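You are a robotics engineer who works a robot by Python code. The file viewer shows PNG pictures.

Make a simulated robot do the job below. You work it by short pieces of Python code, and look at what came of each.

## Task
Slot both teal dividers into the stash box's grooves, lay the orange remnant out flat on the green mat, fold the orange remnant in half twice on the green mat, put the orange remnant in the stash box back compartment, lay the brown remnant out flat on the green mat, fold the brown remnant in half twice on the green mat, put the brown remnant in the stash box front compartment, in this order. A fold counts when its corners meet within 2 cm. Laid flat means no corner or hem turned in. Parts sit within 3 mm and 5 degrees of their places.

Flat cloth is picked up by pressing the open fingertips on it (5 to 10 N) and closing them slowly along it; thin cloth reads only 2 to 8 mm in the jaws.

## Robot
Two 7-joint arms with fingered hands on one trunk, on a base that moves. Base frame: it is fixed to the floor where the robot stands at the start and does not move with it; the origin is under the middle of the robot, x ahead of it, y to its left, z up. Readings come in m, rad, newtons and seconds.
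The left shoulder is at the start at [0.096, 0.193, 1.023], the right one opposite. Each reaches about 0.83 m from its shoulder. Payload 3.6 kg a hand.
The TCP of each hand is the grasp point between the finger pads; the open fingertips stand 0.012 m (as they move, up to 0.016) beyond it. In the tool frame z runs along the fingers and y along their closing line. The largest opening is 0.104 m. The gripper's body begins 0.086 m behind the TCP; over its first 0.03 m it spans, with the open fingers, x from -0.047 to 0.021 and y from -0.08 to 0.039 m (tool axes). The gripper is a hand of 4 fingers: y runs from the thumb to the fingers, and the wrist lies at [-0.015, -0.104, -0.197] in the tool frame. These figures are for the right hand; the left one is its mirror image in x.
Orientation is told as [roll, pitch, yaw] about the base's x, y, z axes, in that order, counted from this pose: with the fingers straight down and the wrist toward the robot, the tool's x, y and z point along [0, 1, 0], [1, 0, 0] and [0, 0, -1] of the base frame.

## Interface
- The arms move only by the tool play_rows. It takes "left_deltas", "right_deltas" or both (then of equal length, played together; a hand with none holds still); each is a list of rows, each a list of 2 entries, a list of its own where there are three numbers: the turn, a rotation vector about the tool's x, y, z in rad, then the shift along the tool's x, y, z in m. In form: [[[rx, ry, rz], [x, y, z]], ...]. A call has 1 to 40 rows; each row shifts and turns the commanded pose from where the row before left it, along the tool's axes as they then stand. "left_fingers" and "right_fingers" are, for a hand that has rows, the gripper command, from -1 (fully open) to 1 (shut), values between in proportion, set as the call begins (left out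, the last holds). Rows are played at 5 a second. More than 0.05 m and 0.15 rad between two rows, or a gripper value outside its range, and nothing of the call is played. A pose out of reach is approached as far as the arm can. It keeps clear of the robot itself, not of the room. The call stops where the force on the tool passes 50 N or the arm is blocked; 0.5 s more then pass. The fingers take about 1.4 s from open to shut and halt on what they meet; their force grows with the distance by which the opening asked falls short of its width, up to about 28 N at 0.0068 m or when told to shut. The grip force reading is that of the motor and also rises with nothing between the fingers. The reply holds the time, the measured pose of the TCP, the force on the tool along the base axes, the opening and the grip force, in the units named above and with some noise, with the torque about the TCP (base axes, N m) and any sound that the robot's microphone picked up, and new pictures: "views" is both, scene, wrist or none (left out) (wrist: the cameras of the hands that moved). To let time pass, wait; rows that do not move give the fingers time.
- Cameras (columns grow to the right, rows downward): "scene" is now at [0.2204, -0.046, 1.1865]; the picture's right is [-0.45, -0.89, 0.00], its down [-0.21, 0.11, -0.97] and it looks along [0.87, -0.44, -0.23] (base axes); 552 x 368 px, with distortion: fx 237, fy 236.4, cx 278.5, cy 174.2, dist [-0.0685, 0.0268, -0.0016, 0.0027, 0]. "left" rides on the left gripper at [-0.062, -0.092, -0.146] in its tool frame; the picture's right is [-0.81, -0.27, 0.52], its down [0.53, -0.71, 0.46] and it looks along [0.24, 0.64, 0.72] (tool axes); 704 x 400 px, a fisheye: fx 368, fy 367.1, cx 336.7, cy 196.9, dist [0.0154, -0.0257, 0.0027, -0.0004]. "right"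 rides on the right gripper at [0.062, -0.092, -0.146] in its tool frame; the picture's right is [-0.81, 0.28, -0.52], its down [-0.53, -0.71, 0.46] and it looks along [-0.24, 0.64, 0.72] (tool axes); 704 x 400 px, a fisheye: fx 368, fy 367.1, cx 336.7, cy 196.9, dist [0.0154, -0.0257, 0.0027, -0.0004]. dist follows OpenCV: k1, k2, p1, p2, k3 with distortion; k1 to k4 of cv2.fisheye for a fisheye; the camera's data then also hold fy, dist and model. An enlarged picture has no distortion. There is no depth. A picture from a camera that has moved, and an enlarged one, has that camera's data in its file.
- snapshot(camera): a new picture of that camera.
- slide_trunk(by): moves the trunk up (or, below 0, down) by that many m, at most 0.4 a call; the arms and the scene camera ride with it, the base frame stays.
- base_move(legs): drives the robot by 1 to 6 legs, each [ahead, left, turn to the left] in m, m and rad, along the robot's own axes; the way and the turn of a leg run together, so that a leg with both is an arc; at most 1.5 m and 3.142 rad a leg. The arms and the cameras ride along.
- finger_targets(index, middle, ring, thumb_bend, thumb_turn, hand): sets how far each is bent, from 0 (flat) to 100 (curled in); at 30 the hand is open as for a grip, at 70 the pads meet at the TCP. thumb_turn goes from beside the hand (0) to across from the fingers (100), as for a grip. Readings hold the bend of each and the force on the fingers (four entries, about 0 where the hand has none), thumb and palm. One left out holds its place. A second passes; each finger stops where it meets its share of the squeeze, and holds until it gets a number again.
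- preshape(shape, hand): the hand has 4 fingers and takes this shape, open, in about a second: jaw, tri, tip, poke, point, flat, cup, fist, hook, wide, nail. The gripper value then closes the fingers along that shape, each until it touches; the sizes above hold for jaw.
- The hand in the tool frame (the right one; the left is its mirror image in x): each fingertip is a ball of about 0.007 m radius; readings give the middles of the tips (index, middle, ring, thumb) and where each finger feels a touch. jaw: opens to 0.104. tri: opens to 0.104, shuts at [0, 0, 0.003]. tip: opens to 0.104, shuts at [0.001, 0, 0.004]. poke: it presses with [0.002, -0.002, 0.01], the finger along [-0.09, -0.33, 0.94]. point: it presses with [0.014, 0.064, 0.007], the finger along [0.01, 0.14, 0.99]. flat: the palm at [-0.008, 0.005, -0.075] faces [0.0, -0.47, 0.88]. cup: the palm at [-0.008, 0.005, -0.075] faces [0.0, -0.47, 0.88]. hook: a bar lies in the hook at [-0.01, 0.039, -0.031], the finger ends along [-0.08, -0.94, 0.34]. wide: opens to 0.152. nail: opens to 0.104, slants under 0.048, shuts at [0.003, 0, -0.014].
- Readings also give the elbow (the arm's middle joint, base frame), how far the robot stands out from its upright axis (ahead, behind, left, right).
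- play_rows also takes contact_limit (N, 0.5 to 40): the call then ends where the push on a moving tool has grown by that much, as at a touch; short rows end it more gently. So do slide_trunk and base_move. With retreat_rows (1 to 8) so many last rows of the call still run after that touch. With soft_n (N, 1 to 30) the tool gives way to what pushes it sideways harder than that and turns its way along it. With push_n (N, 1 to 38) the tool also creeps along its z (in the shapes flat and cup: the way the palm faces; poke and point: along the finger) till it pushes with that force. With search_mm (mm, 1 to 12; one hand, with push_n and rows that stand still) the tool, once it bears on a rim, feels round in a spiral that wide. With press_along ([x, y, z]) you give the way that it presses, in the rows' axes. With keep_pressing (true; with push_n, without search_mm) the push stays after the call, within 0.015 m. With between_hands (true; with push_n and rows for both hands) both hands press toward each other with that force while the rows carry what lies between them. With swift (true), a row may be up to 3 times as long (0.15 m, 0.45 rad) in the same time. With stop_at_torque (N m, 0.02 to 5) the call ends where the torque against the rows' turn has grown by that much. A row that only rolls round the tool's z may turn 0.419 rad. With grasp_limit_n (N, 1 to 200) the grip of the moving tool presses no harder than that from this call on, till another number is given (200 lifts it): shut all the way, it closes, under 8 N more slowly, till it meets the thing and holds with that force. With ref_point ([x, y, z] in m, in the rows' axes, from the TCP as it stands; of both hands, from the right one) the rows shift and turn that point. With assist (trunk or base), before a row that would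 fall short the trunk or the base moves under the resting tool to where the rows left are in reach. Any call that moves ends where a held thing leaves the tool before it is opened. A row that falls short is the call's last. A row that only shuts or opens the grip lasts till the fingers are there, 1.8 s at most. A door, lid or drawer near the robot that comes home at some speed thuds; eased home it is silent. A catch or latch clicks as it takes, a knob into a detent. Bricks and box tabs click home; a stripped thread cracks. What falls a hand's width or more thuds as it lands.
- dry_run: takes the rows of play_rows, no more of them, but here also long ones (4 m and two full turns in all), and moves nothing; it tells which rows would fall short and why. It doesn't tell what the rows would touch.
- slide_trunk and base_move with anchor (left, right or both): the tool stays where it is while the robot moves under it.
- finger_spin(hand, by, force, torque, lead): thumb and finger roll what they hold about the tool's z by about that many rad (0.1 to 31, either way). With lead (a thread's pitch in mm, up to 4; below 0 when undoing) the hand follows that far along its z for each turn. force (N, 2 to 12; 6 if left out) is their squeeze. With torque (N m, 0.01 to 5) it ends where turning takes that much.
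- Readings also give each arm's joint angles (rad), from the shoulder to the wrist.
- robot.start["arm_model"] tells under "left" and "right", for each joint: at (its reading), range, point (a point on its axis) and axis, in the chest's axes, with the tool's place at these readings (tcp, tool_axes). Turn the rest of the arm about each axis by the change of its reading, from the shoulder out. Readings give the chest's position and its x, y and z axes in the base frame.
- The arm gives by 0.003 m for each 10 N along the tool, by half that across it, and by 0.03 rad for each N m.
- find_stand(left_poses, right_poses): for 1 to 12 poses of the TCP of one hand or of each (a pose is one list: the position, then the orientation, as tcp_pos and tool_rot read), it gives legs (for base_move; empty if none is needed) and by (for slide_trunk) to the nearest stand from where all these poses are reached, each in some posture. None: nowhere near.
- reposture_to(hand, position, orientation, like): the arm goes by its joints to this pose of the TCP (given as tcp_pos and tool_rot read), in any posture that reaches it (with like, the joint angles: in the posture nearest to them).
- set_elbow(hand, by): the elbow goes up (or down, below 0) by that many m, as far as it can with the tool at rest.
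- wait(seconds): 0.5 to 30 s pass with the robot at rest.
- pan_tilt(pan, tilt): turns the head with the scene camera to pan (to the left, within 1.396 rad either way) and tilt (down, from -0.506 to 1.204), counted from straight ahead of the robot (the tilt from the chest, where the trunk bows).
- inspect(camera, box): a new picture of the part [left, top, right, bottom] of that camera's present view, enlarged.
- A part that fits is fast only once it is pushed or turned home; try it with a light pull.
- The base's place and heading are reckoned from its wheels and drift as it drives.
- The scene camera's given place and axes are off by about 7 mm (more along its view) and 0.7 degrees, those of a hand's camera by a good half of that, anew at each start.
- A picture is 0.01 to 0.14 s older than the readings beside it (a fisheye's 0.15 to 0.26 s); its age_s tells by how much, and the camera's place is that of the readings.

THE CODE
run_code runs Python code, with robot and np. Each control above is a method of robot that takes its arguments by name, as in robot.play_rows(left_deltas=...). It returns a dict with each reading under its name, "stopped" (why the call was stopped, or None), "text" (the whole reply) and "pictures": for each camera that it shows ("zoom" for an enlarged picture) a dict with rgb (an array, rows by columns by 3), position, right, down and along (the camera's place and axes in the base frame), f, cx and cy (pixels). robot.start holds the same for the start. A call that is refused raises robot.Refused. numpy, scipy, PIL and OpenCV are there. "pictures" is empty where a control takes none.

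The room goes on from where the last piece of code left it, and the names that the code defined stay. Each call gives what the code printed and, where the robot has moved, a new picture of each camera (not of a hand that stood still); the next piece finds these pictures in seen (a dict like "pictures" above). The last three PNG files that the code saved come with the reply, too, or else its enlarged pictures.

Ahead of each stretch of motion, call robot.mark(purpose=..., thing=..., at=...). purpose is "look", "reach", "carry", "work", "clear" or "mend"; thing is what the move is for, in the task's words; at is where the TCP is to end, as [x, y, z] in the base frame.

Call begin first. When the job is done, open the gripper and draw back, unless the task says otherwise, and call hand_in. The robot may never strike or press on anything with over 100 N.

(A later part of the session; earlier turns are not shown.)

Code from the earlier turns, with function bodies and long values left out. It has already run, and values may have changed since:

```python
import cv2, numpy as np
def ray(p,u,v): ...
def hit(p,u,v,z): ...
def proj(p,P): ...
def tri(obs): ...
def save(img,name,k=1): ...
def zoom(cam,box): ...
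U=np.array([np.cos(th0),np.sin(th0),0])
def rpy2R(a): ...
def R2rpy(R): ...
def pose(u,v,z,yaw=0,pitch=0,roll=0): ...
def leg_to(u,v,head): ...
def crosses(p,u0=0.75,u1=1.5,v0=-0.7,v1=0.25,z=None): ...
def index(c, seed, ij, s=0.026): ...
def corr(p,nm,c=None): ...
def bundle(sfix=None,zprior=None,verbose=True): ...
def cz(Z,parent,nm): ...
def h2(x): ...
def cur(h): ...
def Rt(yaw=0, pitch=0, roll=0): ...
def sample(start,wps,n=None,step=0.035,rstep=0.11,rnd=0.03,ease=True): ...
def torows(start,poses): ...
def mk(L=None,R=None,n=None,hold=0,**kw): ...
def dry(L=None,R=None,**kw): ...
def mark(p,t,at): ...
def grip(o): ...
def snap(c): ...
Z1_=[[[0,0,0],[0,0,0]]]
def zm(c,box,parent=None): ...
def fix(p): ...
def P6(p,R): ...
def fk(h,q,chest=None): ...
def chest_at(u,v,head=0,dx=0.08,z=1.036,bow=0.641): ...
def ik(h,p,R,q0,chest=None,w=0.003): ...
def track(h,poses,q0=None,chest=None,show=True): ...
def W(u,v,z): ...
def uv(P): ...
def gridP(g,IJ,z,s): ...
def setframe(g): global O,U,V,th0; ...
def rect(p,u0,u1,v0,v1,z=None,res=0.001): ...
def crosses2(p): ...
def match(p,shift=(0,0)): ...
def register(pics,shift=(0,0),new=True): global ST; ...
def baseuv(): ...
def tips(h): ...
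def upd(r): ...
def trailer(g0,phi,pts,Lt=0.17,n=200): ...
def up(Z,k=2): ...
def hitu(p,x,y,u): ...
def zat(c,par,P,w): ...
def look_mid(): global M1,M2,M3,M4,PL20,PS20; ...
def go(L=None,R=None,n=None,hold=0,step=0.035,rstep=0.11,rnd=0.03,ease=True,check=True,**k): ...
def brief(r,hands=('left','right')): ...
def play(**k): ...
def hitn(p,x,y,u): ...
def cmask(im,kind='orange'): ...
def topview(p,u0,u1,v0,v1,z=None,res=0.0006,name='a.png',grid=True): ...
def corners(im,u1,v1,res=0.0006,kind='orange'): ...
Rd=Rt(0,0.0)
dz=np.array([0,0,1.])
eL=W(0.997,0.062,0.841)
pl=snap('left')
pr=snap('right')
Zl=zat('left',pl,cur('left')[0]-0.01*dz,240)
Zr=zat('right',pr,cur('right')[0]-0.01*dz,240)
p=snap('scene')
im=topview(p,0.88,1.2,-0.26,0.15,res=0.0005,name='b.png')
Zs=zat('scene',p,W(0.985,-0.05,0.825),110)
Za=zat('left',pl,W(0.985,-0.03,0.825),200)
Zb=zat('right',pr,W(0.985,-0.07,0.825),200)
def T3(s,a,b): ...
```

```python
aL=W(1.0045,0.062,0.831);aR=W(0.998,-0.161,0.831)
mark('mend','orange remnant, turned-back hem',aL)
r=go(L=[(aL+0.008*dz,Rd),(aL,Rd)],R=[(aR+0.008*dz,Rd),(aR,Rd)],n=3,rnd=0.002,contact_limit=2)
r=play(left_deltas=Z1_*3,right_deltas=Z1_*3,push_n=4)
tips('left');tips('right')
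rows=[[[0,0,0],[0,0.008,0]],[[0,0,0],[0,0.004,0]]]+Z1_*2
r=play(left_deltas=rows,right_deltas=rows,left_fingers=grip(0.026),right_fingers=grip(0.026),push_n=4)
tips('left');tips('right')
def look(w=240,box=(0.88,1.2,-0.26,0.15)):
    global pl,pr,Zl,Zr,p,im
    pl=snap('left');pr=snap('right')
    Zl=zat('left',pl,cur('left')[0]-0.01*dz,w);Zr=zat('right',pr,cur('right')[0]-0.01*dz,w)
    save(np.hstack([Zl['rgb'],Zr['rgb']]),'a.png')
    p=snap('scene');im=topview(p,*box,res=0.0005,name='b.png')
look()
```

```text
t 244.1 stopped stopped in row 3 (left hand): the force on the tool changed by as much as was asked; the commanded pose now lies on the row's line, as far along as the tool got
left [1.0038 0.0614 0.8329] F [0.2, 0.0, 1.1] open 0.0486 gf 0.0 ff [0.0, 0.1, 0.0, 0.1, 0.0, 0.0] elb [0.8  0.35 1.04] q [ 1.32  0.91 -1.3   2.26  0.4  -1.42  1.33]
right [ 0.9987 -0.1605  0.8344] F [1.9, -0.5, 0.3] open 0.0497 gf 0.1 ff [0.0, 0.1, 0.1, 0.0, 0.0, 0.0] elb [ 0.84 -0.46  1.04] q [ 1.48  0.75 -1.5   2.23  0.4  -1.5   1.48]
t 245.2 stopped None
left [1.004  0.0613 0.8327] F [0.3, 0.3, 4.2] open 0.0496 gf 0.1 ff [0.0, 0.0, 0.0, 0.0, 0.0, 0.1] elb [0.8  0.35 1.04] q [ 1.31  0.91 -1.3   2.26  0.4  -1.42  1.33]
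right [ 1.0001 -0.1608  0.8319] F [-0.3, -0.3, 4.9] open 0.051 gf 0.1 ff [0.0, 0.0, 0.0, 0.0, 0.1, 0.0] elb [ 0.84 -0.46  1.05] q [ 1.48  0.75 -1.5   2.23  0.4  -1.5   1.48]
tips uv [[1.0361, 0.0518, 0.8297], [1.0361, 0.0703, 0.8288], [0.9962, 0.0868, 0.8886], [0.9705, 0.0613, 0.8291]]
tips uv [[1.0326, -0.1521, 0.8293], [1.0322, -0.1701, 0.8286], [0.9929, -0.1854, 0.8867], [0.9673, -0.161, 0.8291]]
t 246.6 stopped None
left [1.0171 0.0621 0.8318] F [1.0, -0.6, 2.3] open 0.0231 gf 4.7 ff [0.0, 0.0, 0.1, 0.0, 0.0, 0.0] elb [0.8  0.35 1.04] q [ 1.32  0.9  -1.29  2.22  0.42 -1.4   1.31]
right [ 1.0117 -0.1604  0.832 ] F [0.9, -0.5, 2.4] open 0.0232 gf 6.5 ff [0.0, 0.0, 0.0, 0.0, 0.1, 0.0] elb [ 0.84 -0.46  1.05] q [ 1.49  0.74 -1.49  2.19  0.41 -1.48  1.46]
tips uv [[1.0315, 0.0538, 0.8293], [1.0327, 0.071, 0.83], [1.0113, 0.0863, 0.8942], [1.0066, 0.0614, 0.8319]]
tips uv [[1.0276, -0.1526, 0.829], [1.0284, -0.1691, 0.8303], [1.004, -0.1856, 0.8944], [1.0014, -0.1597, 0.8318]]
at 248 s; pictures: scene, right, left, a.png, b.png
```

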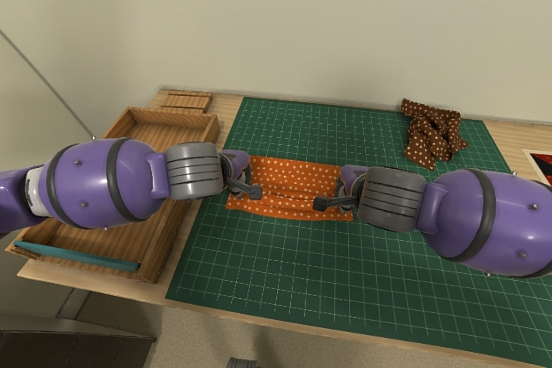

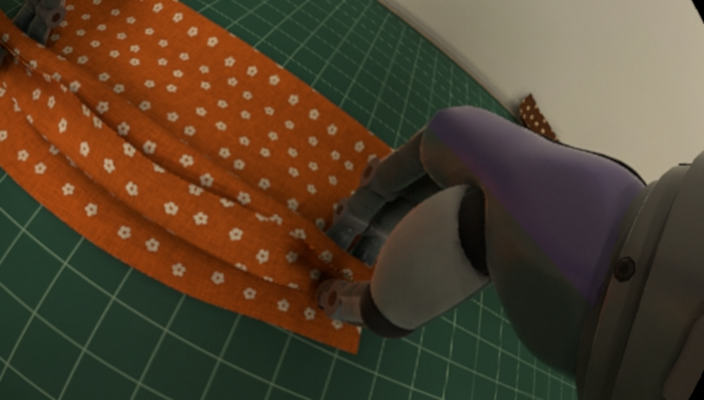

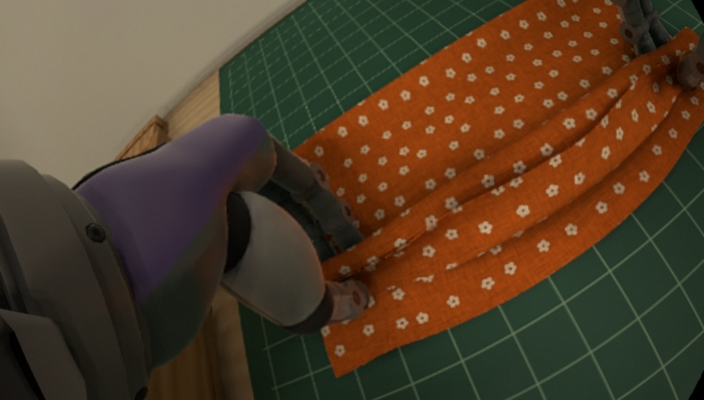

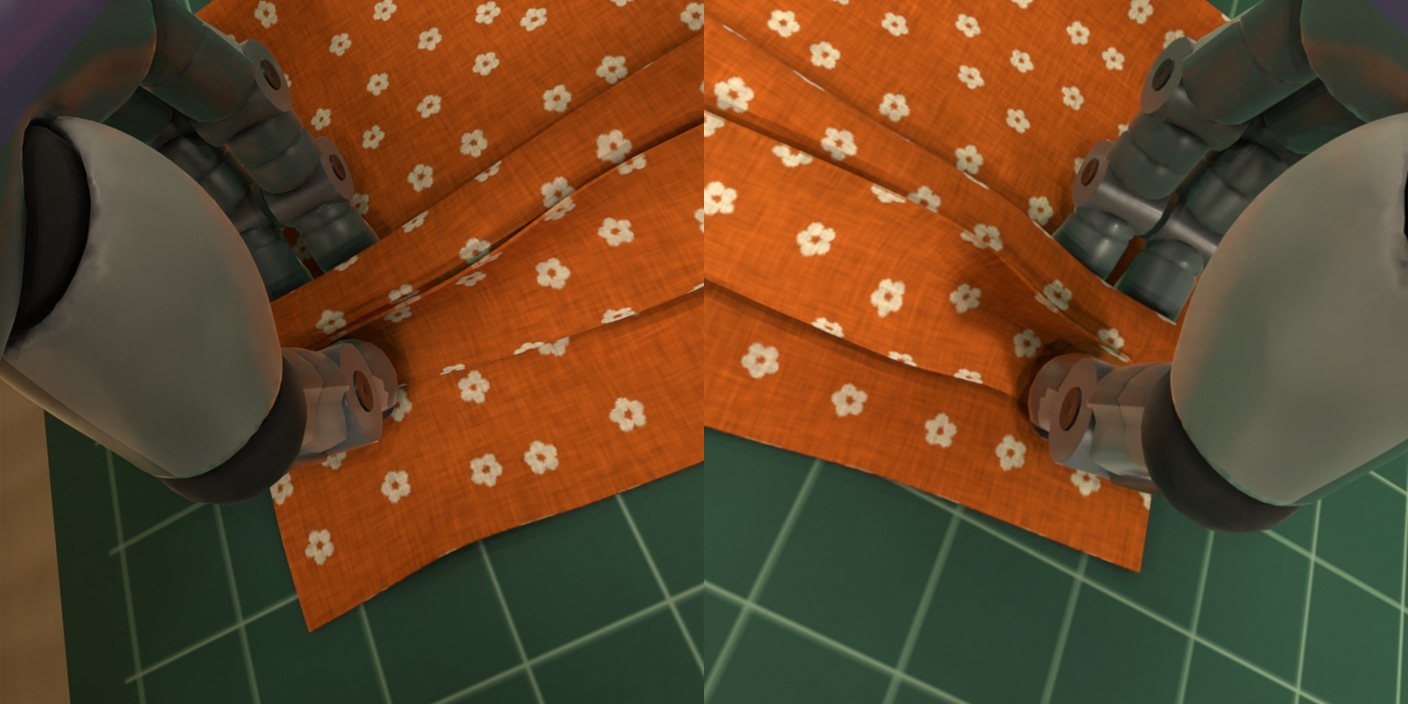

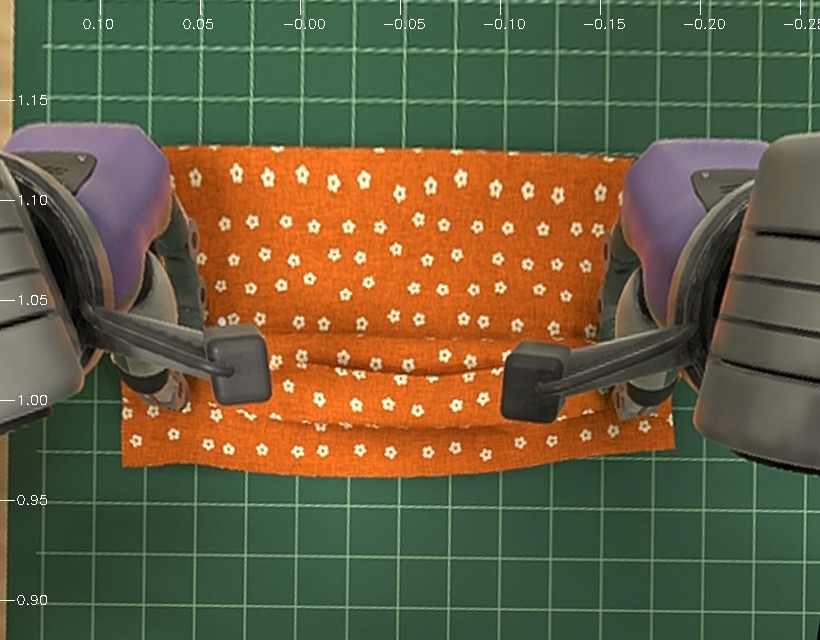

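```python
Za=zat('left',pl,W(1.012,0.04,0.835),110);Zb=zat('right',pr,W(1.008,-0.14,0.835),110)
Zc=zat('right',pr,W(1.012,0.05,0.835),90);Zd=zat('left',pl,W(1.008,-0.15,0.835),90)
save(np.hstack([Za['rgb'],Zb['rgb']]),'a.png');save(np.hstack([Zc['rgb'],Zd['rgb']]),'b.png')
Zs=zat('scene',p,W(1.0,-0.05,0.825),140)
save(Zs['rgb'],'c.png',2)
```

```text
at 248 s; pictures: a.png, b.png, c.png
```

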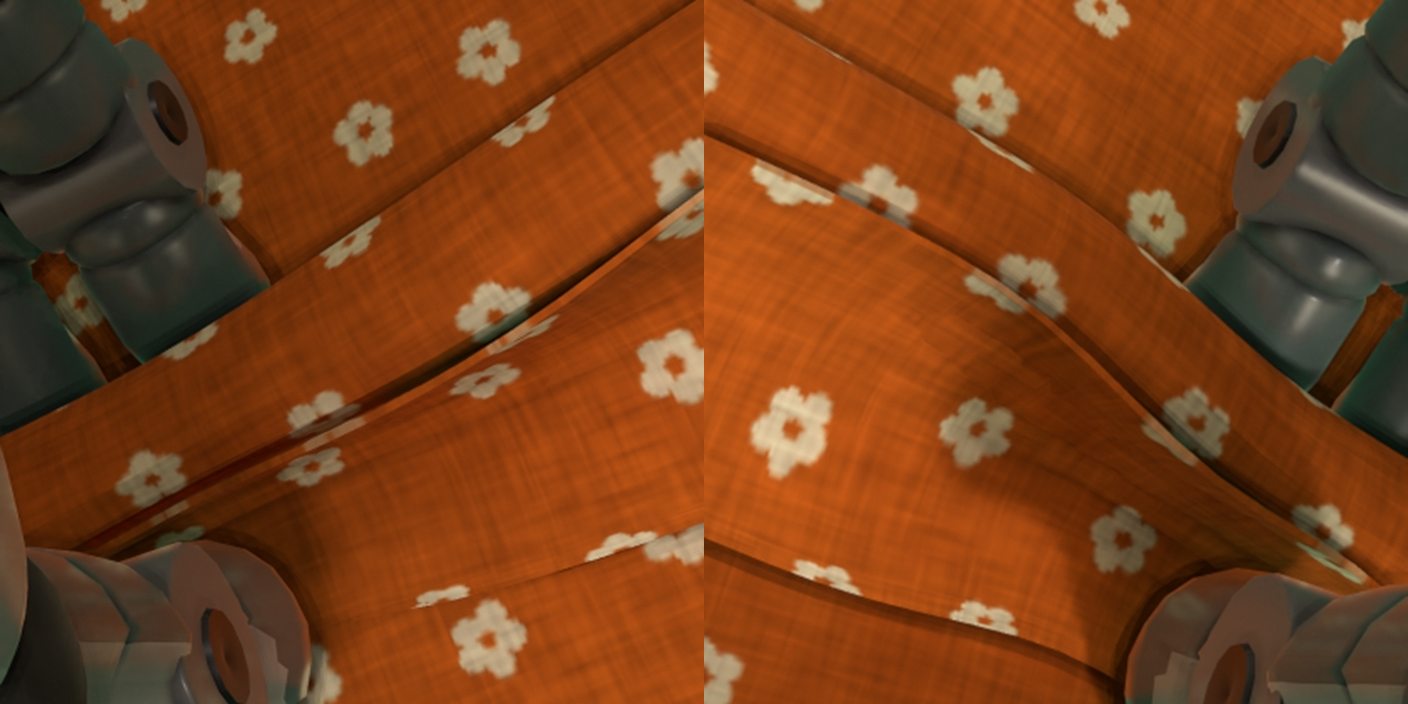

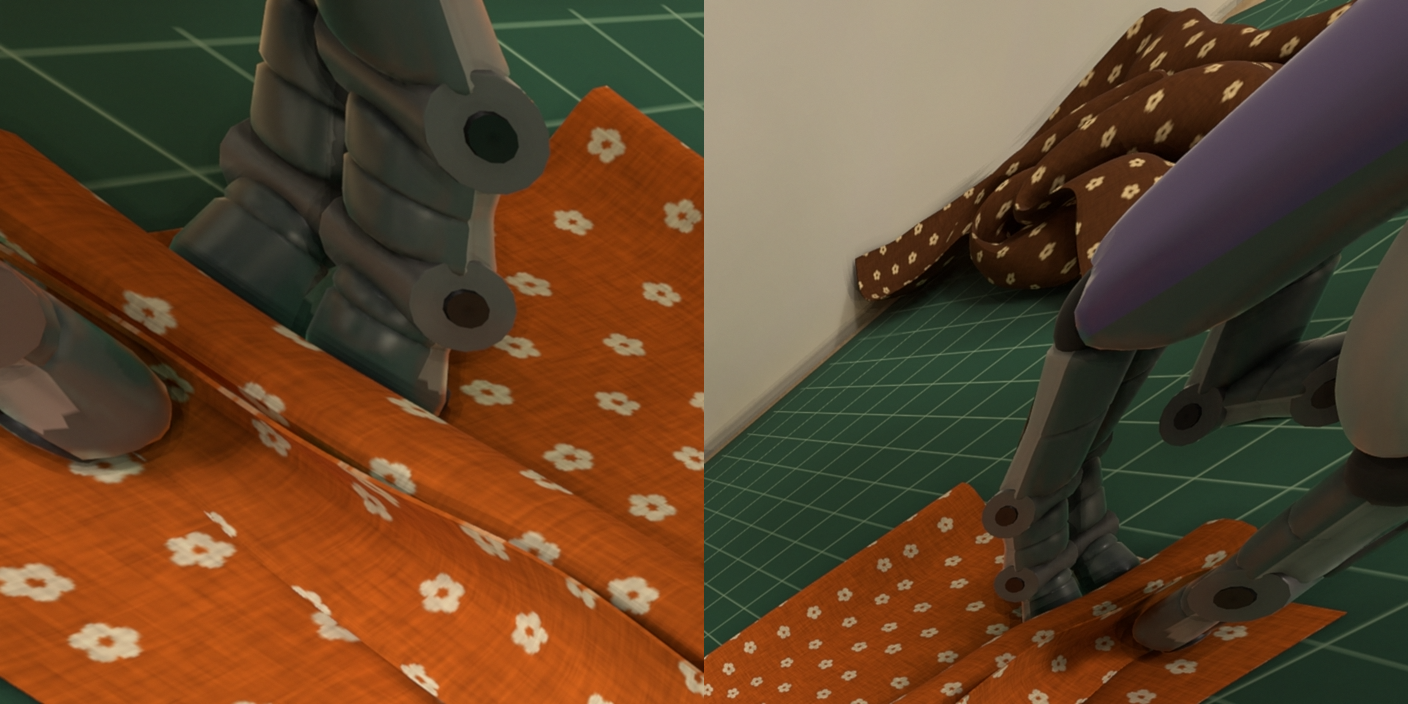

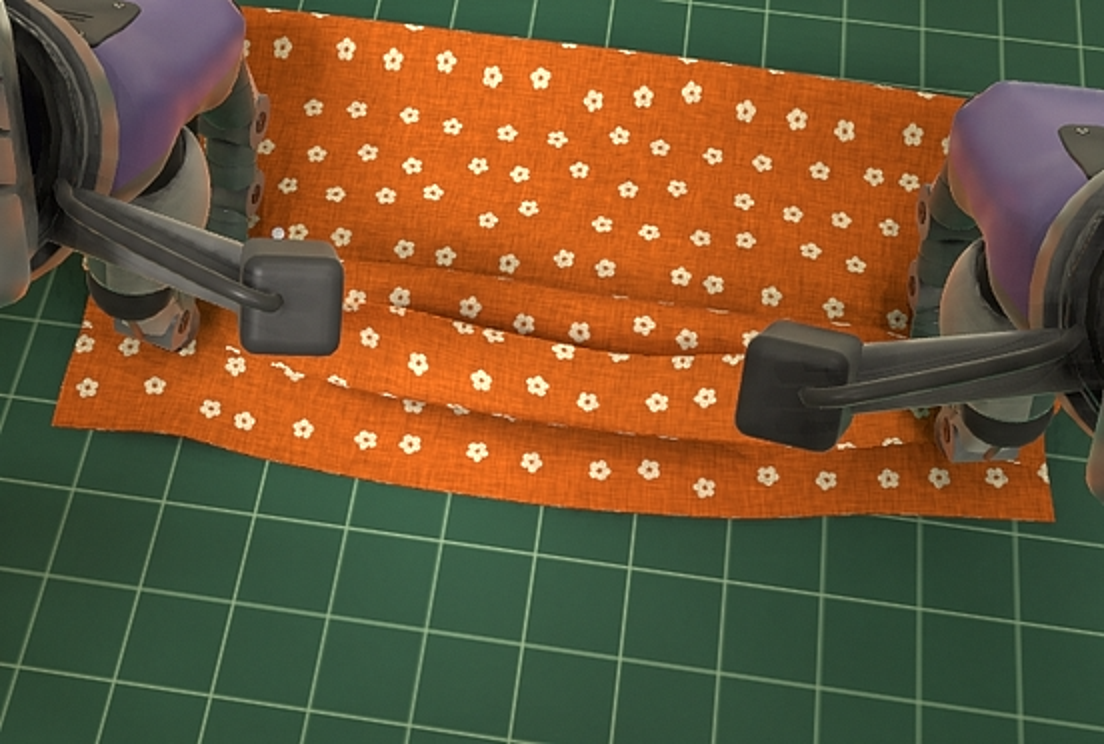

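```python
pl0,pr0=cur('left')[0],cur('right')[0]
mark('mend','orange remnant, turned-back hem',pl0+0.012*dz-0.016*U)
r=go(L=[(pl0+0.008*dz-0.004*U,Rd),(pl0+0.014*dz-0.018*U,Rd)],R=[(pr0+0.008*dz-0.004*U,Rd),(pr0+0.014*dz-0.018*U,Rd)],n=3,rnd=0.002,hold=2)
tips('left');tips('right')
look()
```

```text
t 248.9 stopped stopped in row 4 (left hand): the held thing left the tool; the commanded pose is now the measured one
left [1.0016 0.0633 0.8434] F [-0.2, 0.7, 0.4] open 0.0263 gf 0.0 ff [0.0, 0.0, 0.0, 0.0, 0.1, 0.0] elb [0.8  0.35 1.04] q [ 1.32  0.92 -1.28  2.29  0.43 -1.45  1.33]
right [ 0.9962 -0.1603  0.8429] F [0.7, 0.2, 0.2] open 0.0231 gf 0.0 ff [0.0, 0.1, 0.1, 0.0, 0.0, 0.0] elb [ 0.84 -0.46  1.05] q [ 1.49  0.76 -1.48  2.25  0.44 -1.52  1.46]
tips uv [[1.021, 0.0544, 0.8394], [1.0216, 0.0718, 0.8394], [0.9955, 0.0878, 0.8997], [0.9819, 0.0631, 0.84]]
tips uv [[1.0161, -0.1507, 0.8387], [1.0165, -0.1689, 0.8388], [0.9901, -0.1855, 0.8972], [0.9753, -0.16, 0.8398]]
at 249 s; pictures: scene, right, left, a.png, b.png
```

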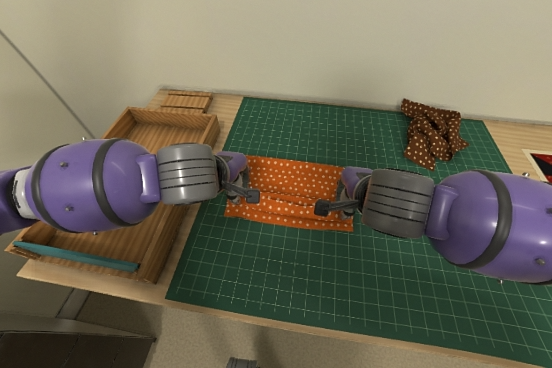

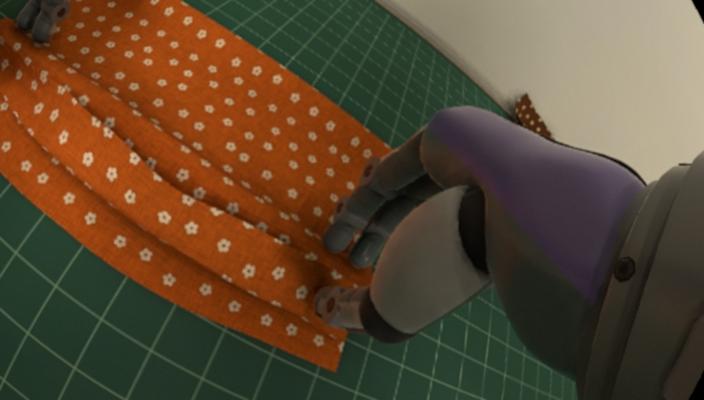

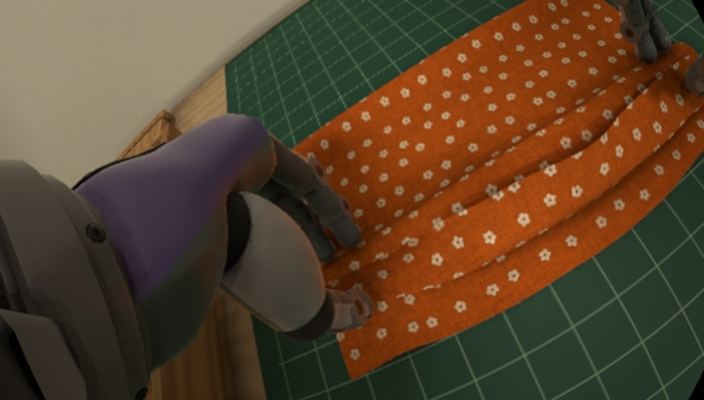

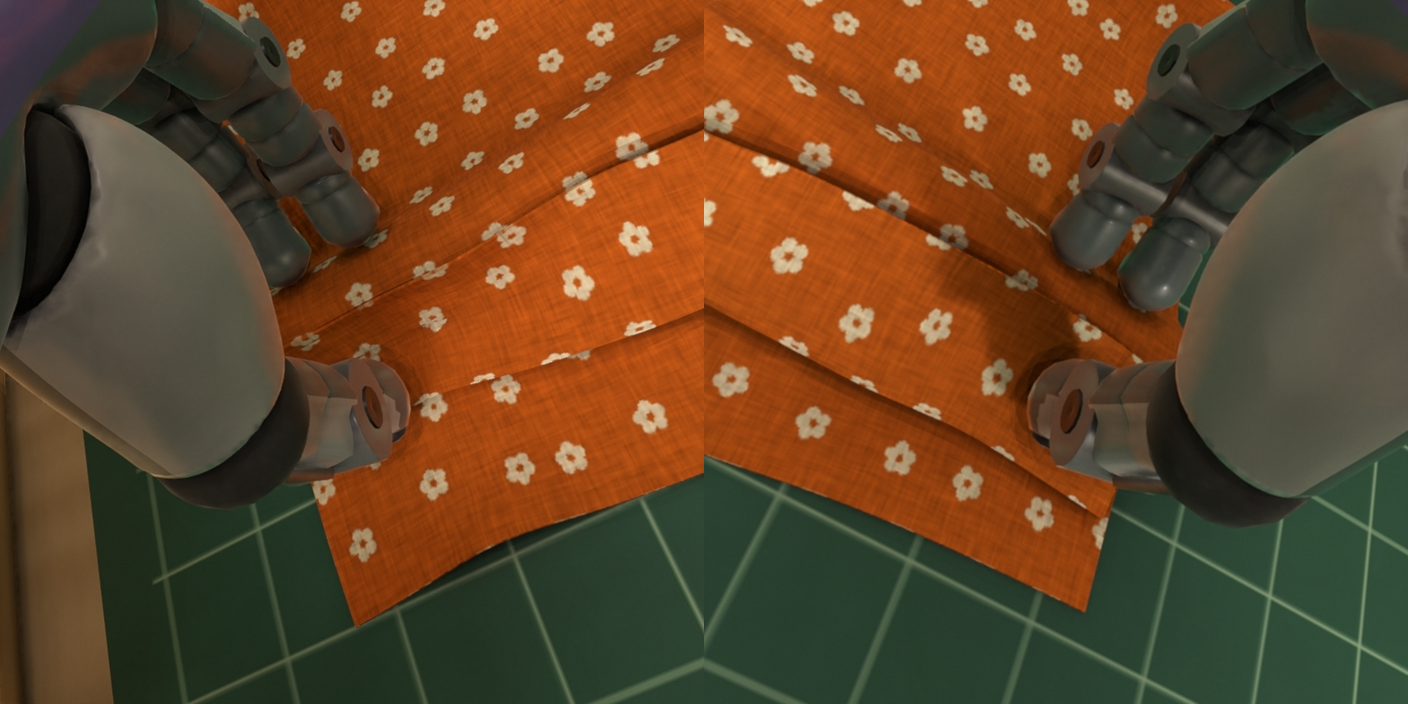

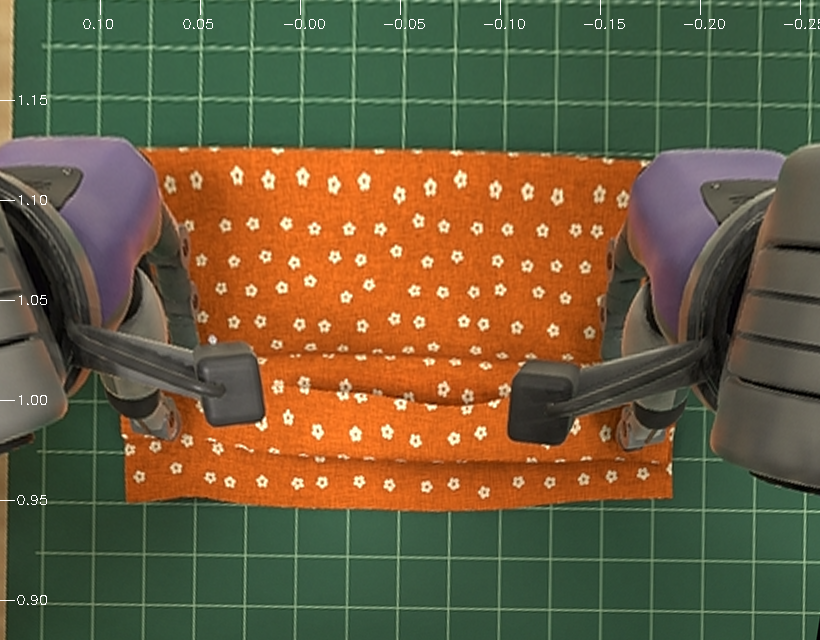

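```python
Zs=zat('scene',p,W(0.99,-0.05,0.825),110)
save(Zs['rgb'],'c.png',2)
Za=zat('left',pl,W(0.995,-0.05,0.83),170);Zb=zat('right',pr,W(0.995,-0.07,0.83),200)
save(np.hstack([Za['rgb'],Zb['rgb']]),'a.png')
```

```text
at 249 s; pictures: c.png, a.png
```

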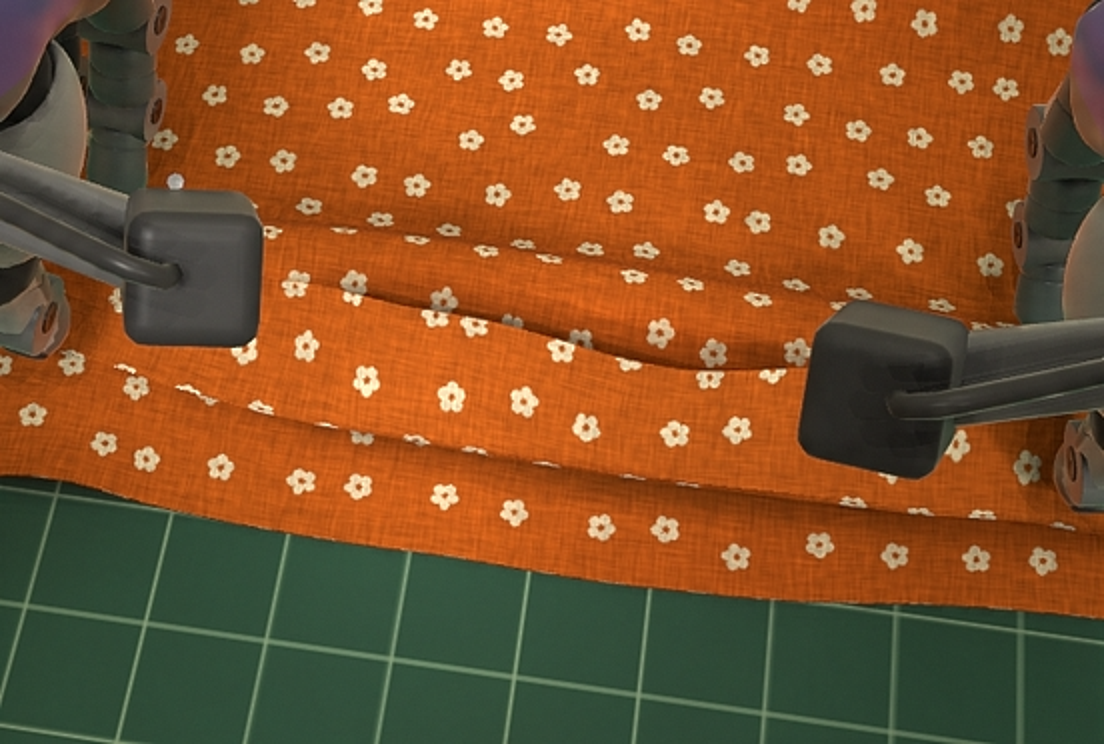

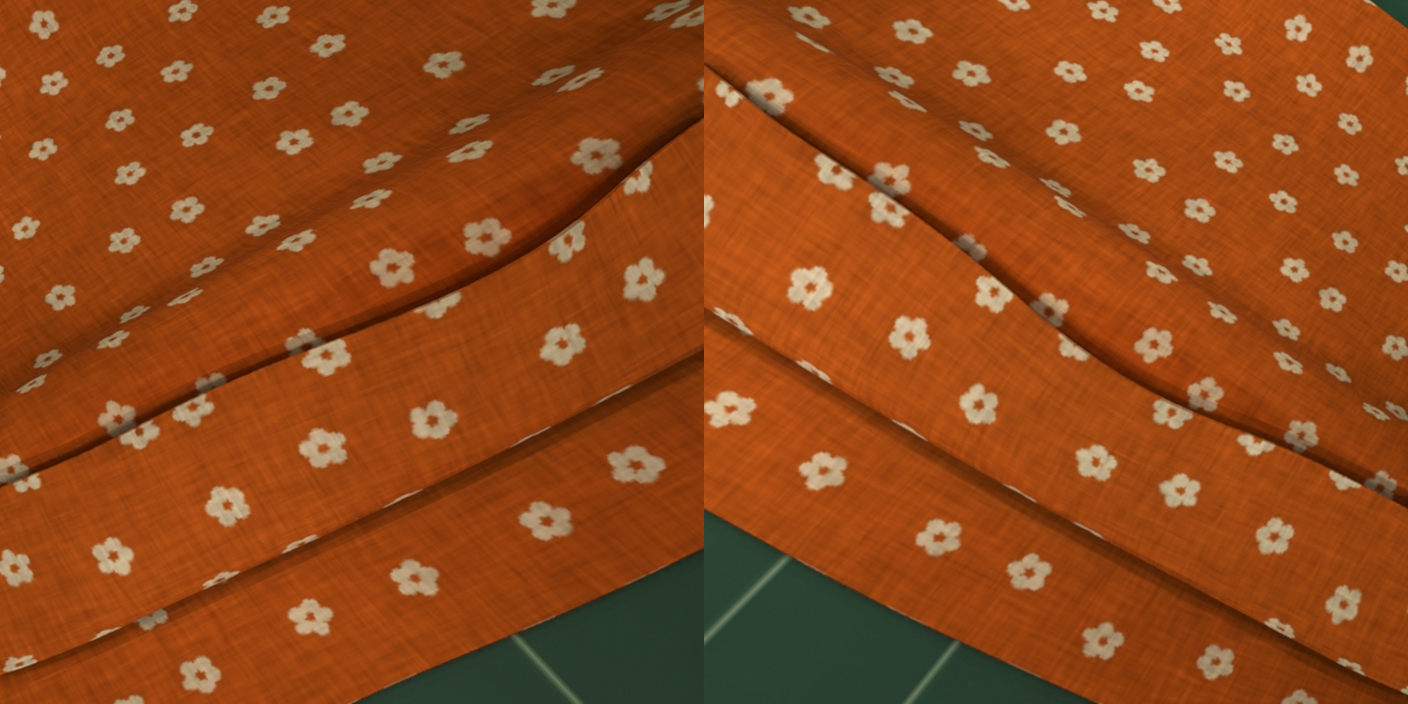

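```python
print('hem',T3((474,325),(193,408),(888,208)),T3((562,349),(326,356),(994,292)),T3((628,363),(437,303),(1074,347)),T3((709,379),(567,240),(1173,413)),T3((772,376),(638,176),(1256,442)),sep='\n')
print('flap',T3((586,427),(433,419),(978,404)),T3((675,433),(562,343),(1096,462)),sep='\n')
print('slope',T3((660,332),(392,267),(1153,344)),T3((712,352),(487,237),(1205,393)),T3((797,352),(596,155),(1301,434)),sep='\n')
print('ridge far',T3((633,275),(296,240),(1160,272)),T3((691,284),(370,199),(1222,312)),T3((758,299),(470,150),(1288,362)),T3((737,267),(382,162),(1286,329)),sep='\n')
print('bottom',T3((600,527),(546,520),(938,537)),T3((664,529),(636,465),(1029,572)),sep='\n')
print('crease',T3((546,464),(300,543),(910,430)),T3((635,477),(404,497),(1020,493)),sep='\n')
```

```text
hem
(array([ 0.9893, -0.0321,  0.8442]), [0.0009, 0.0004, 0.0005])
(array([ 0.9858, -0.0512,  0.8445]), [0.0008, 0.0003, 0.0005])
(array([ 0.9829, -0.0656,  0.8474]), [0.0011, 0.0004, 0.0006])
(array([ 0.9818, -0.0828,  0.8471]), [0.0012, 0.0005, 0.0008])
(array([ 0.9854, -0.0958,  0.8457]), [0.0014, 0.0006, 0.0008])
flap
(array([ 0.9733, -0.0582,  0.8348]), [0.0008, 0.0004, 0.0003])
(array([ 0.9738, -0.0771,  0.8359]), [0.0008, 0.0004, 0.0004])
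slope
(array([ 0.9997, -0.0718,  0.8328]), [0.0008, 0.0004, 0.0005])
(array([ 0.9956, -0.0837,  0.8339]), [0.001, 0.0002, 0.0008])
(array([ 0.9973, -0.1015,  0.8358]), [0.001, 0.0003, 0.0007])
ridge far
(array([ 1.0128, -0.0648,  0.8339]), [0.001, 0.0004, 0.0006])
(array([ 1.0124, -0.0777,  0.8337]), [0.001, 0.0003, 0.0007])
(array([ 1.01  , -0.0925,  0.8348]), [0.001, 0.0004, 0.0007])
(array([ 1.0238, -0.0882,  0.8244]), [0.0009, 0.0003, 0.0007])
bottom
(array([ 0.9577, -0.0636,  0.8202]), [0.0007, 0.0005, 0.0002])
(array([ 0.9591, -0.0773,  0.8203]), [0.0009, 0.0004, 0.0005])
crease
(array([ 0.9819, -0.0445,  0.7939]), [0.0054, 0.0034, 0.0022])
(array([ 0.9845, -0.0653,  0.7857]), [0.0055, 0.0033, 0.0023])
at 249 s; pictures: none, as the robot has not moved
```

```python
Za=zat('left',pl,W(0.995,0.035,0.84),130);Zc=zat('right',pr,W(0.995,0.035,0.84),100)
Zb=zat('right',pr,W(0.99,-0.135,0.84),130);Zd=zat('left',pl,W(0.99,-0.135,0.84),100)
save(np.hstack([Za['rgb'],Zc['rgb']]),'a.png');save(np.hstack([Zb['rgb'],Zd['rgb']]),'b.png')
```

```text
at 249 s; pictures: a.png, b.png
```

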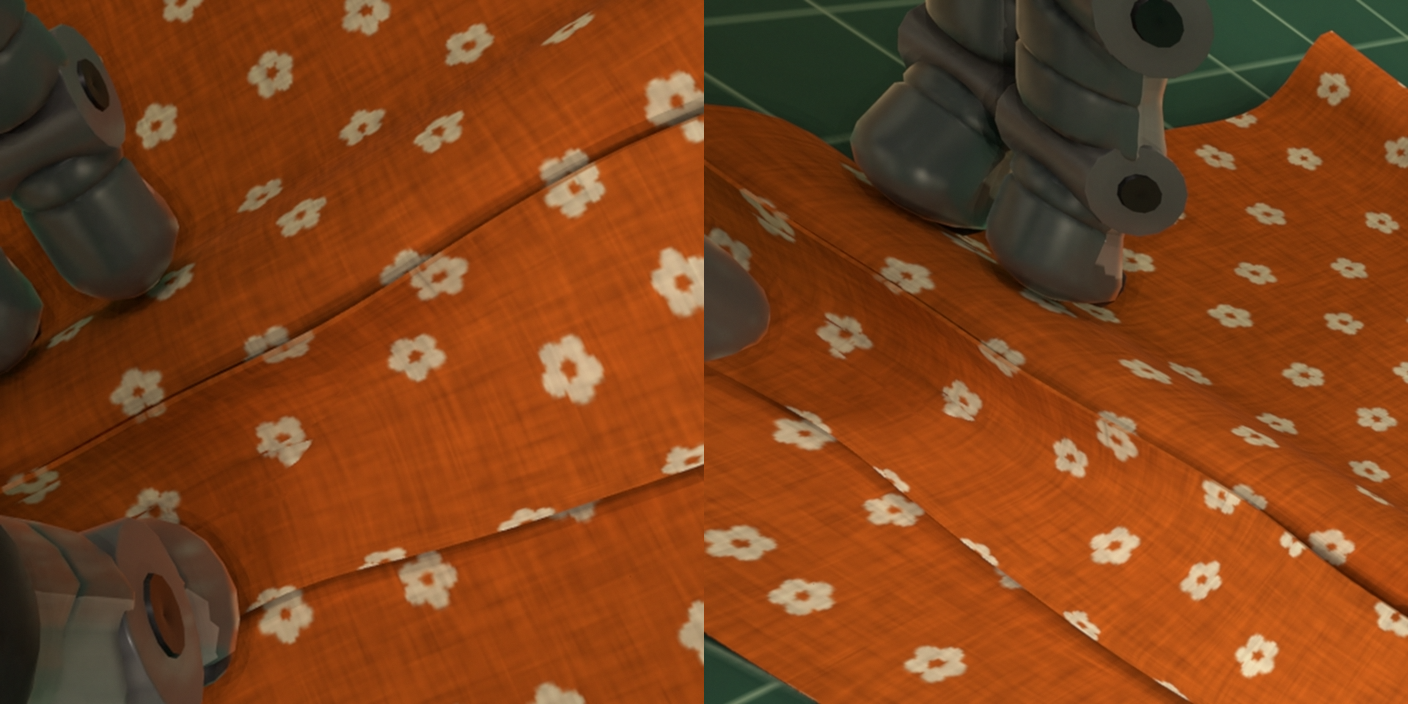

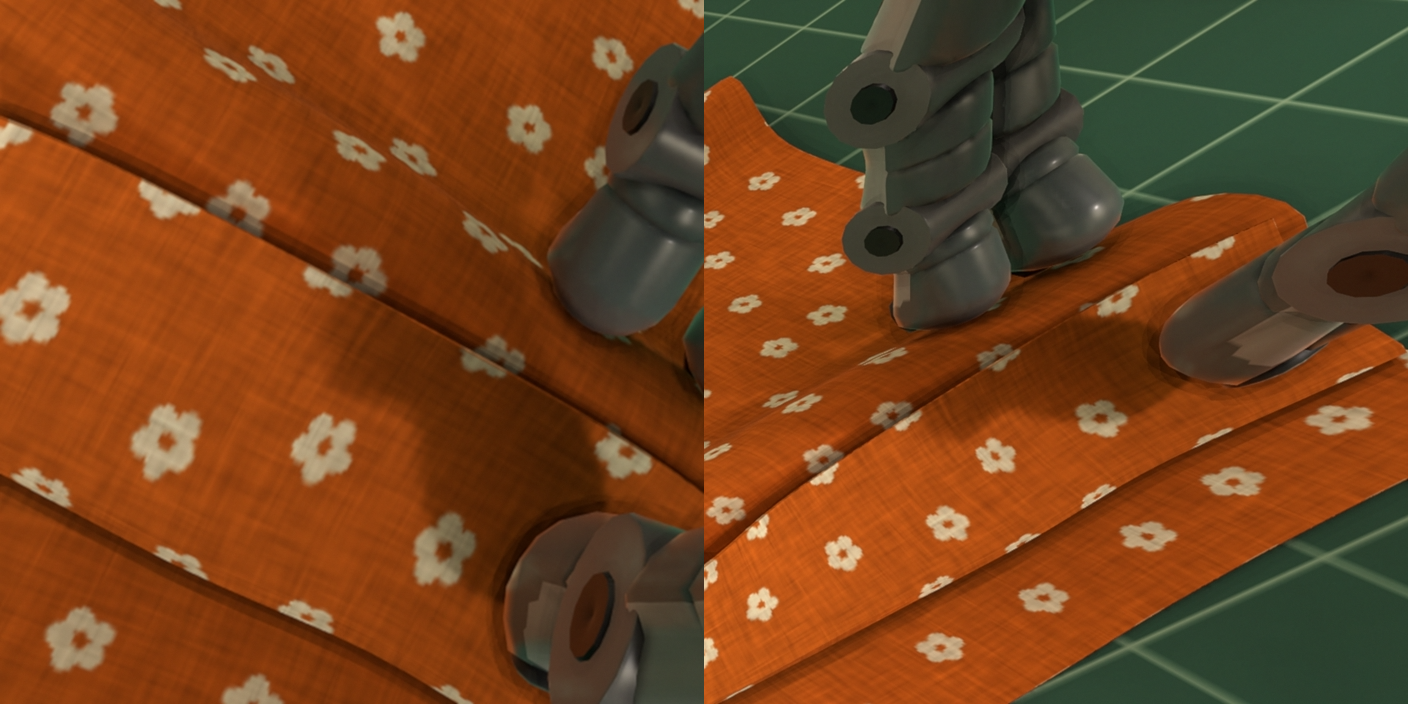

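```python
print([np.round(j['range'],2).tolist() for j in robot.start['arm_model']['right']['joints']] if 'joints' in robot.start['arm_model']['right'] else robot.start['arm_model']['right'])
def tipTCP(P,R,off): return P-R@np.array(off)
for pt in(-0.45,-0.3,-0.15):
    Rq=Rt(0,pt);off=[0,0.032,0.0037]
    path=[W(1.02,-0.12,0.862),W(1.004,-0.072,0.858),W(1.002,-0.072,0.846),W(0.975,-0.072,0.843),W(0.955,-0.072,0.833),W(0.925,-0.072,0.832)]
    dry(R=[(tipTCP(P,Rq,off),Rq) for P in path],rnd=0.004,step=0.02)
```

```text
{'at': [0.95679, 2.11761, 0.37141, 2.15007, 2.00783, -1.29015, 0.7086], 'range': [[-1.15192, 2.96706], [-0.40143, 2.56563], [-2.56563, 2.56563], [0.03491, 2.51327], [-2.86234, 2.86234], [-2.00713, 2.00713], [-3.00197, 3.00197]], 'point': [[0.02, -0.1246, 0.0], [0.02, -0.1926, 0.0], [-0.0198, -0.2726, 0.028], [-0.1043, -0.4536, 0.1209], [-0.0669, -0.4138, 0.2006], [0.0251, -0.2913, 0.3226], [0.0779, -0.2913, 0.3072]], 'axis': [[0.0, -1.0, 0.0], [-0.5761, 0.0, -0.8173], [-0.425, -0.8542, 0.2996], [-0.8597, 0.4845, 0.1619], [0.4698, 0.6255, 0.6229], [0.1822, -0.7591, 0.6249], [0.9601, 0.0002, -0.2798]], 'slides': [False, False, False, False, False, False, False], 'tcp': [0.2269, -0.2763, 0.227], 'tool_axes': [[-0.0002, 1.0, -0.0003], [0.8012, 0.0003, 0.5984], [0.5984, -0.0001, -0.8012]]}
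every row is in reach
right fingertips at the last pose, as now bent (base frame): [[0.732, -0.549, 0.838], [0.723, -0.565, 0.837], [0.715, -0.579, 0.902], [0.697, -0.537, 0.856]]
every row is in reach
right fingertips at the last pose, as now bent (base frame): [[0.731, -0.549, 0.836], [0.722, -0.564, 0.835], [0.706, -0.573, 0.9], [0.694, -0.536, 0.848]]
every row is in reach
right fingertips at the last pose, as now bent (base frame): [[0.731, -0.548, 0.834], [0.722, -0.564, 0.834], [0.698, -0.568, 0.896], [0.693, -0.535, 0.841]]
at 249 s; pictures: scene
```

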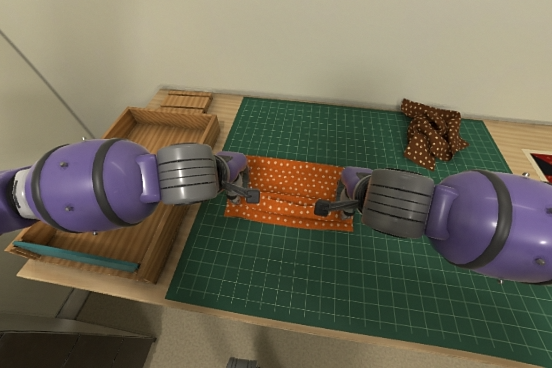

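```python
Rq=Rt(0,-0.4);off=[0,0.032,0.0037]
pl0,pr0=cur('left')[0],cur('right')[0]
mark('mend','orange remnant, turned-back hem',tipTCP(W(1.003,-0.072,0.847),Rq,off))
r=go(L=[(pl0+0.03*dz,Rd),(W(1.04,0.14,0.92),Rt(-0.7,0))],
     R=[(pr0+0.025*dz,Rt(0,-0.1)),(tipTCP(W(1.008,-0.085,0.865),Rq,off),Rq),(tipTCP(W(1.003,-0.072,0.847),Rq,off),Rq)],rnd=0.012,step=0.025,right_fingers=grip(0.05),left_fingers=grip(0.046))
tips('right')
pr=snap('right');Zr0=zat('right',pr,W(0.985,-0.06,0.835),240)
path=[W(0.975,-0.072,0.844),W(0.958,-0.072,0.836),W(0.945,-0.072,0.834)]
mark('mend','orange remnant, turned-back hem',tipTCP(path[-1],Rq,off))
r=go(R=[(tipTCP(P,Rq,off),Rq) for P in path],rnd=0.004,step=0.012,hold=1)
tips('right')
pr=snap('right');Zr=zat('right',pr,W(0.96,-0.06,0.83),240);save(np.hstack([Zr0['rgb'],Zr['rgb']]),'a.png')
p=snap('scene');im=topview(p,0.88,1.2,-0.26,0.15,res=0.0005,name='b.png')
```

```text
t 251.4 stopped None
left [1.0396 0.1404 0.921 ] F [0.7, -0.7, -0.3] open 0.0457 gf 0.1 ff [0.0, 0.0, 0.1, 0.0, 0.0, 0.0] elb [0.75 0.41 1.12] q [ 1.51  1.24 -1.15  2.07  1.3  -0.92  0.13]
right [ 0.9768 -0.0719  0.8635] F [0.3, -0.6, -0.6] open 0.0482 gf 0.0 ff [0.1, 0.0, 0.1, 0.0, 0.1, 0.0] elb [ 0.89 -0.37  1.05] q [ 1.59  0.42 -1.36  1.96  0.93 -1.7   1.41]
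tips uv [[1.0044, -0.0637, 0.8475], [1.0047, -0.0803, 0.8483], [0.9919, -0.0969, 0.916], [0.9453, -0.0715, 0.8725]]
t 253.1 stopped None
right [ 0.9161 -0.0729  0.8494] F [0.4, -0.3, -0.2] open 0.0482 gf 0.1 ff [0.0, 0.0, 0.1, 0.0, 0.0, 0.0] elb [ 0.88 -0.37  1.03] q [ 1.52  0.44 -1.42  2.14  0.88 -1.75  1.57]
tips uv [[0.9435, -0.0647, 0.8331], [0.9439, -0.0813, 0.8339], [0.9317, -0.0977, 0.9019], [0.8847, -0.0725, 0.8588]]
at 253 s; pictures: scene, right, left, a.png, b.png
```

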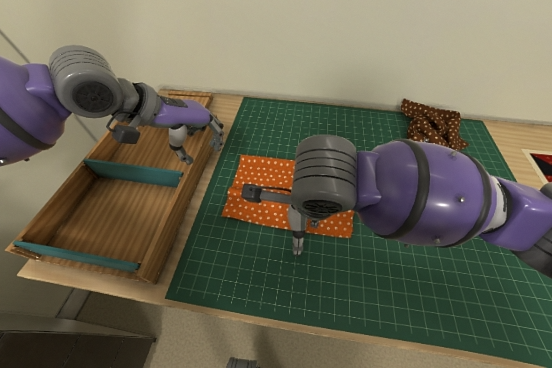

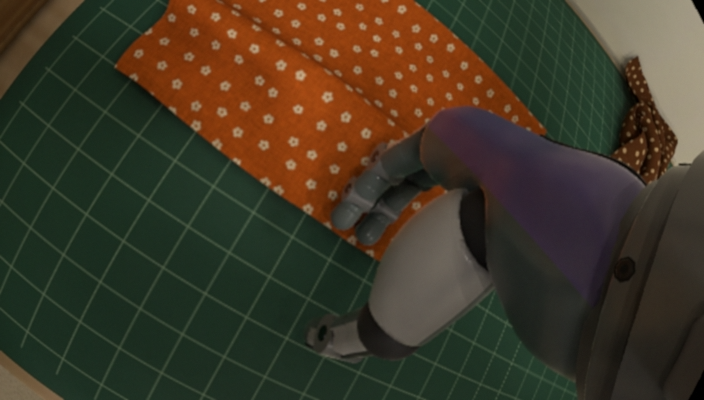

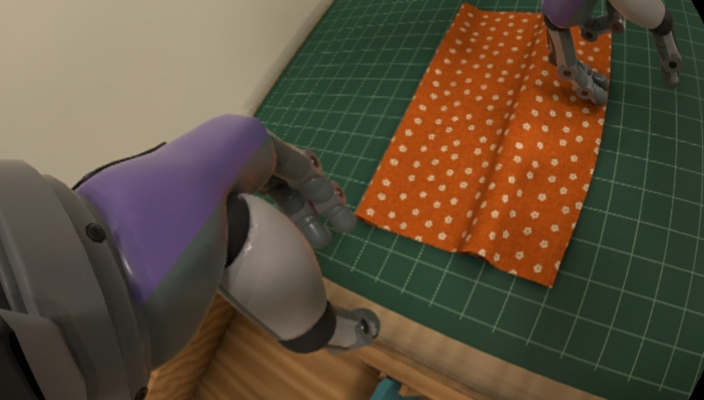

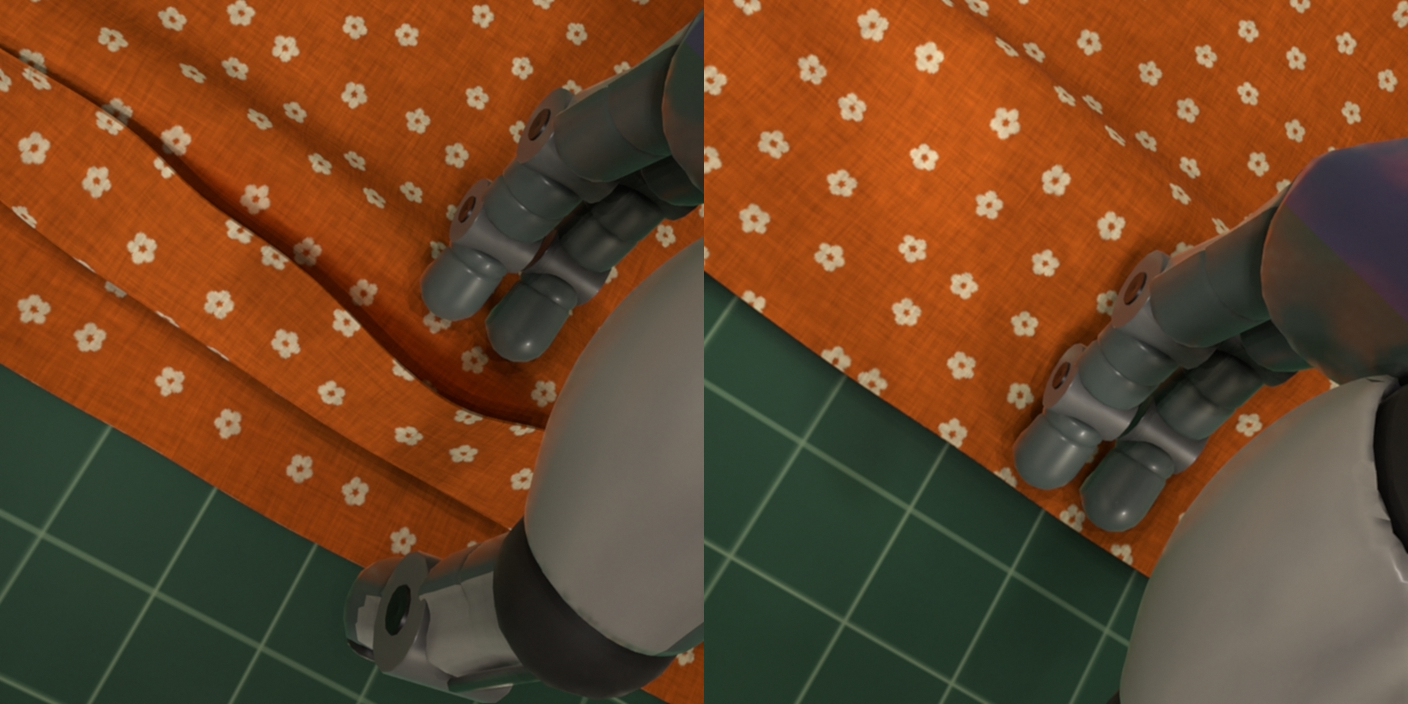

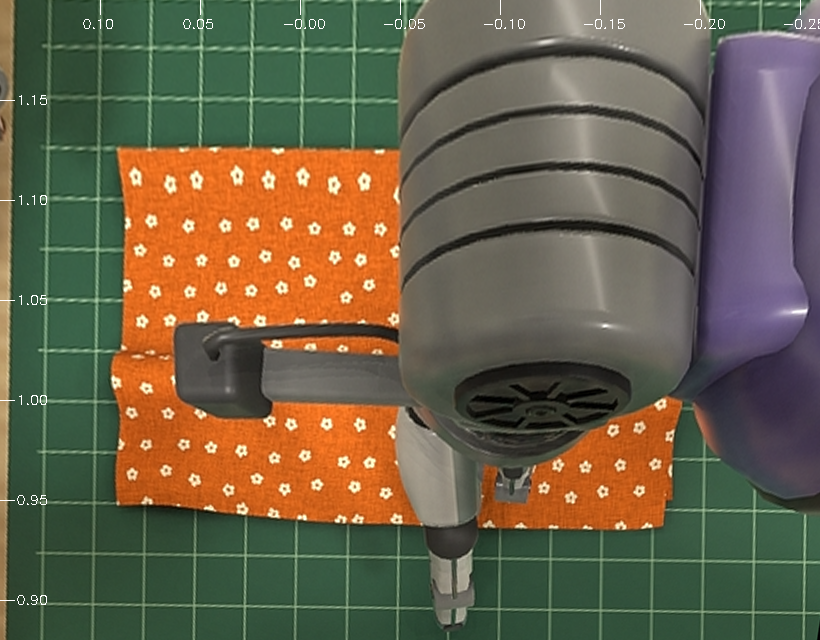

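```python
pl=snap('left')
Za=zat('left',pl,W(1.03,0.085,0.825),230);Zb=zat('left',pl,W(1.03,-0.18,0.825),170)
save(np.hstack([Za['rgb'],Zb['rgb']]),'a.png')
Z1=zat('scene',p,W(0.99,0.08,0.825),70);Z2=zat('scene',p,W(0.96,-0.18,0.825),60)
save(np.hstack([Z1['rgb'],Z2['rgb']]),'b.png')
```

```text
at 253 s; pictures: a.png, b.png
```

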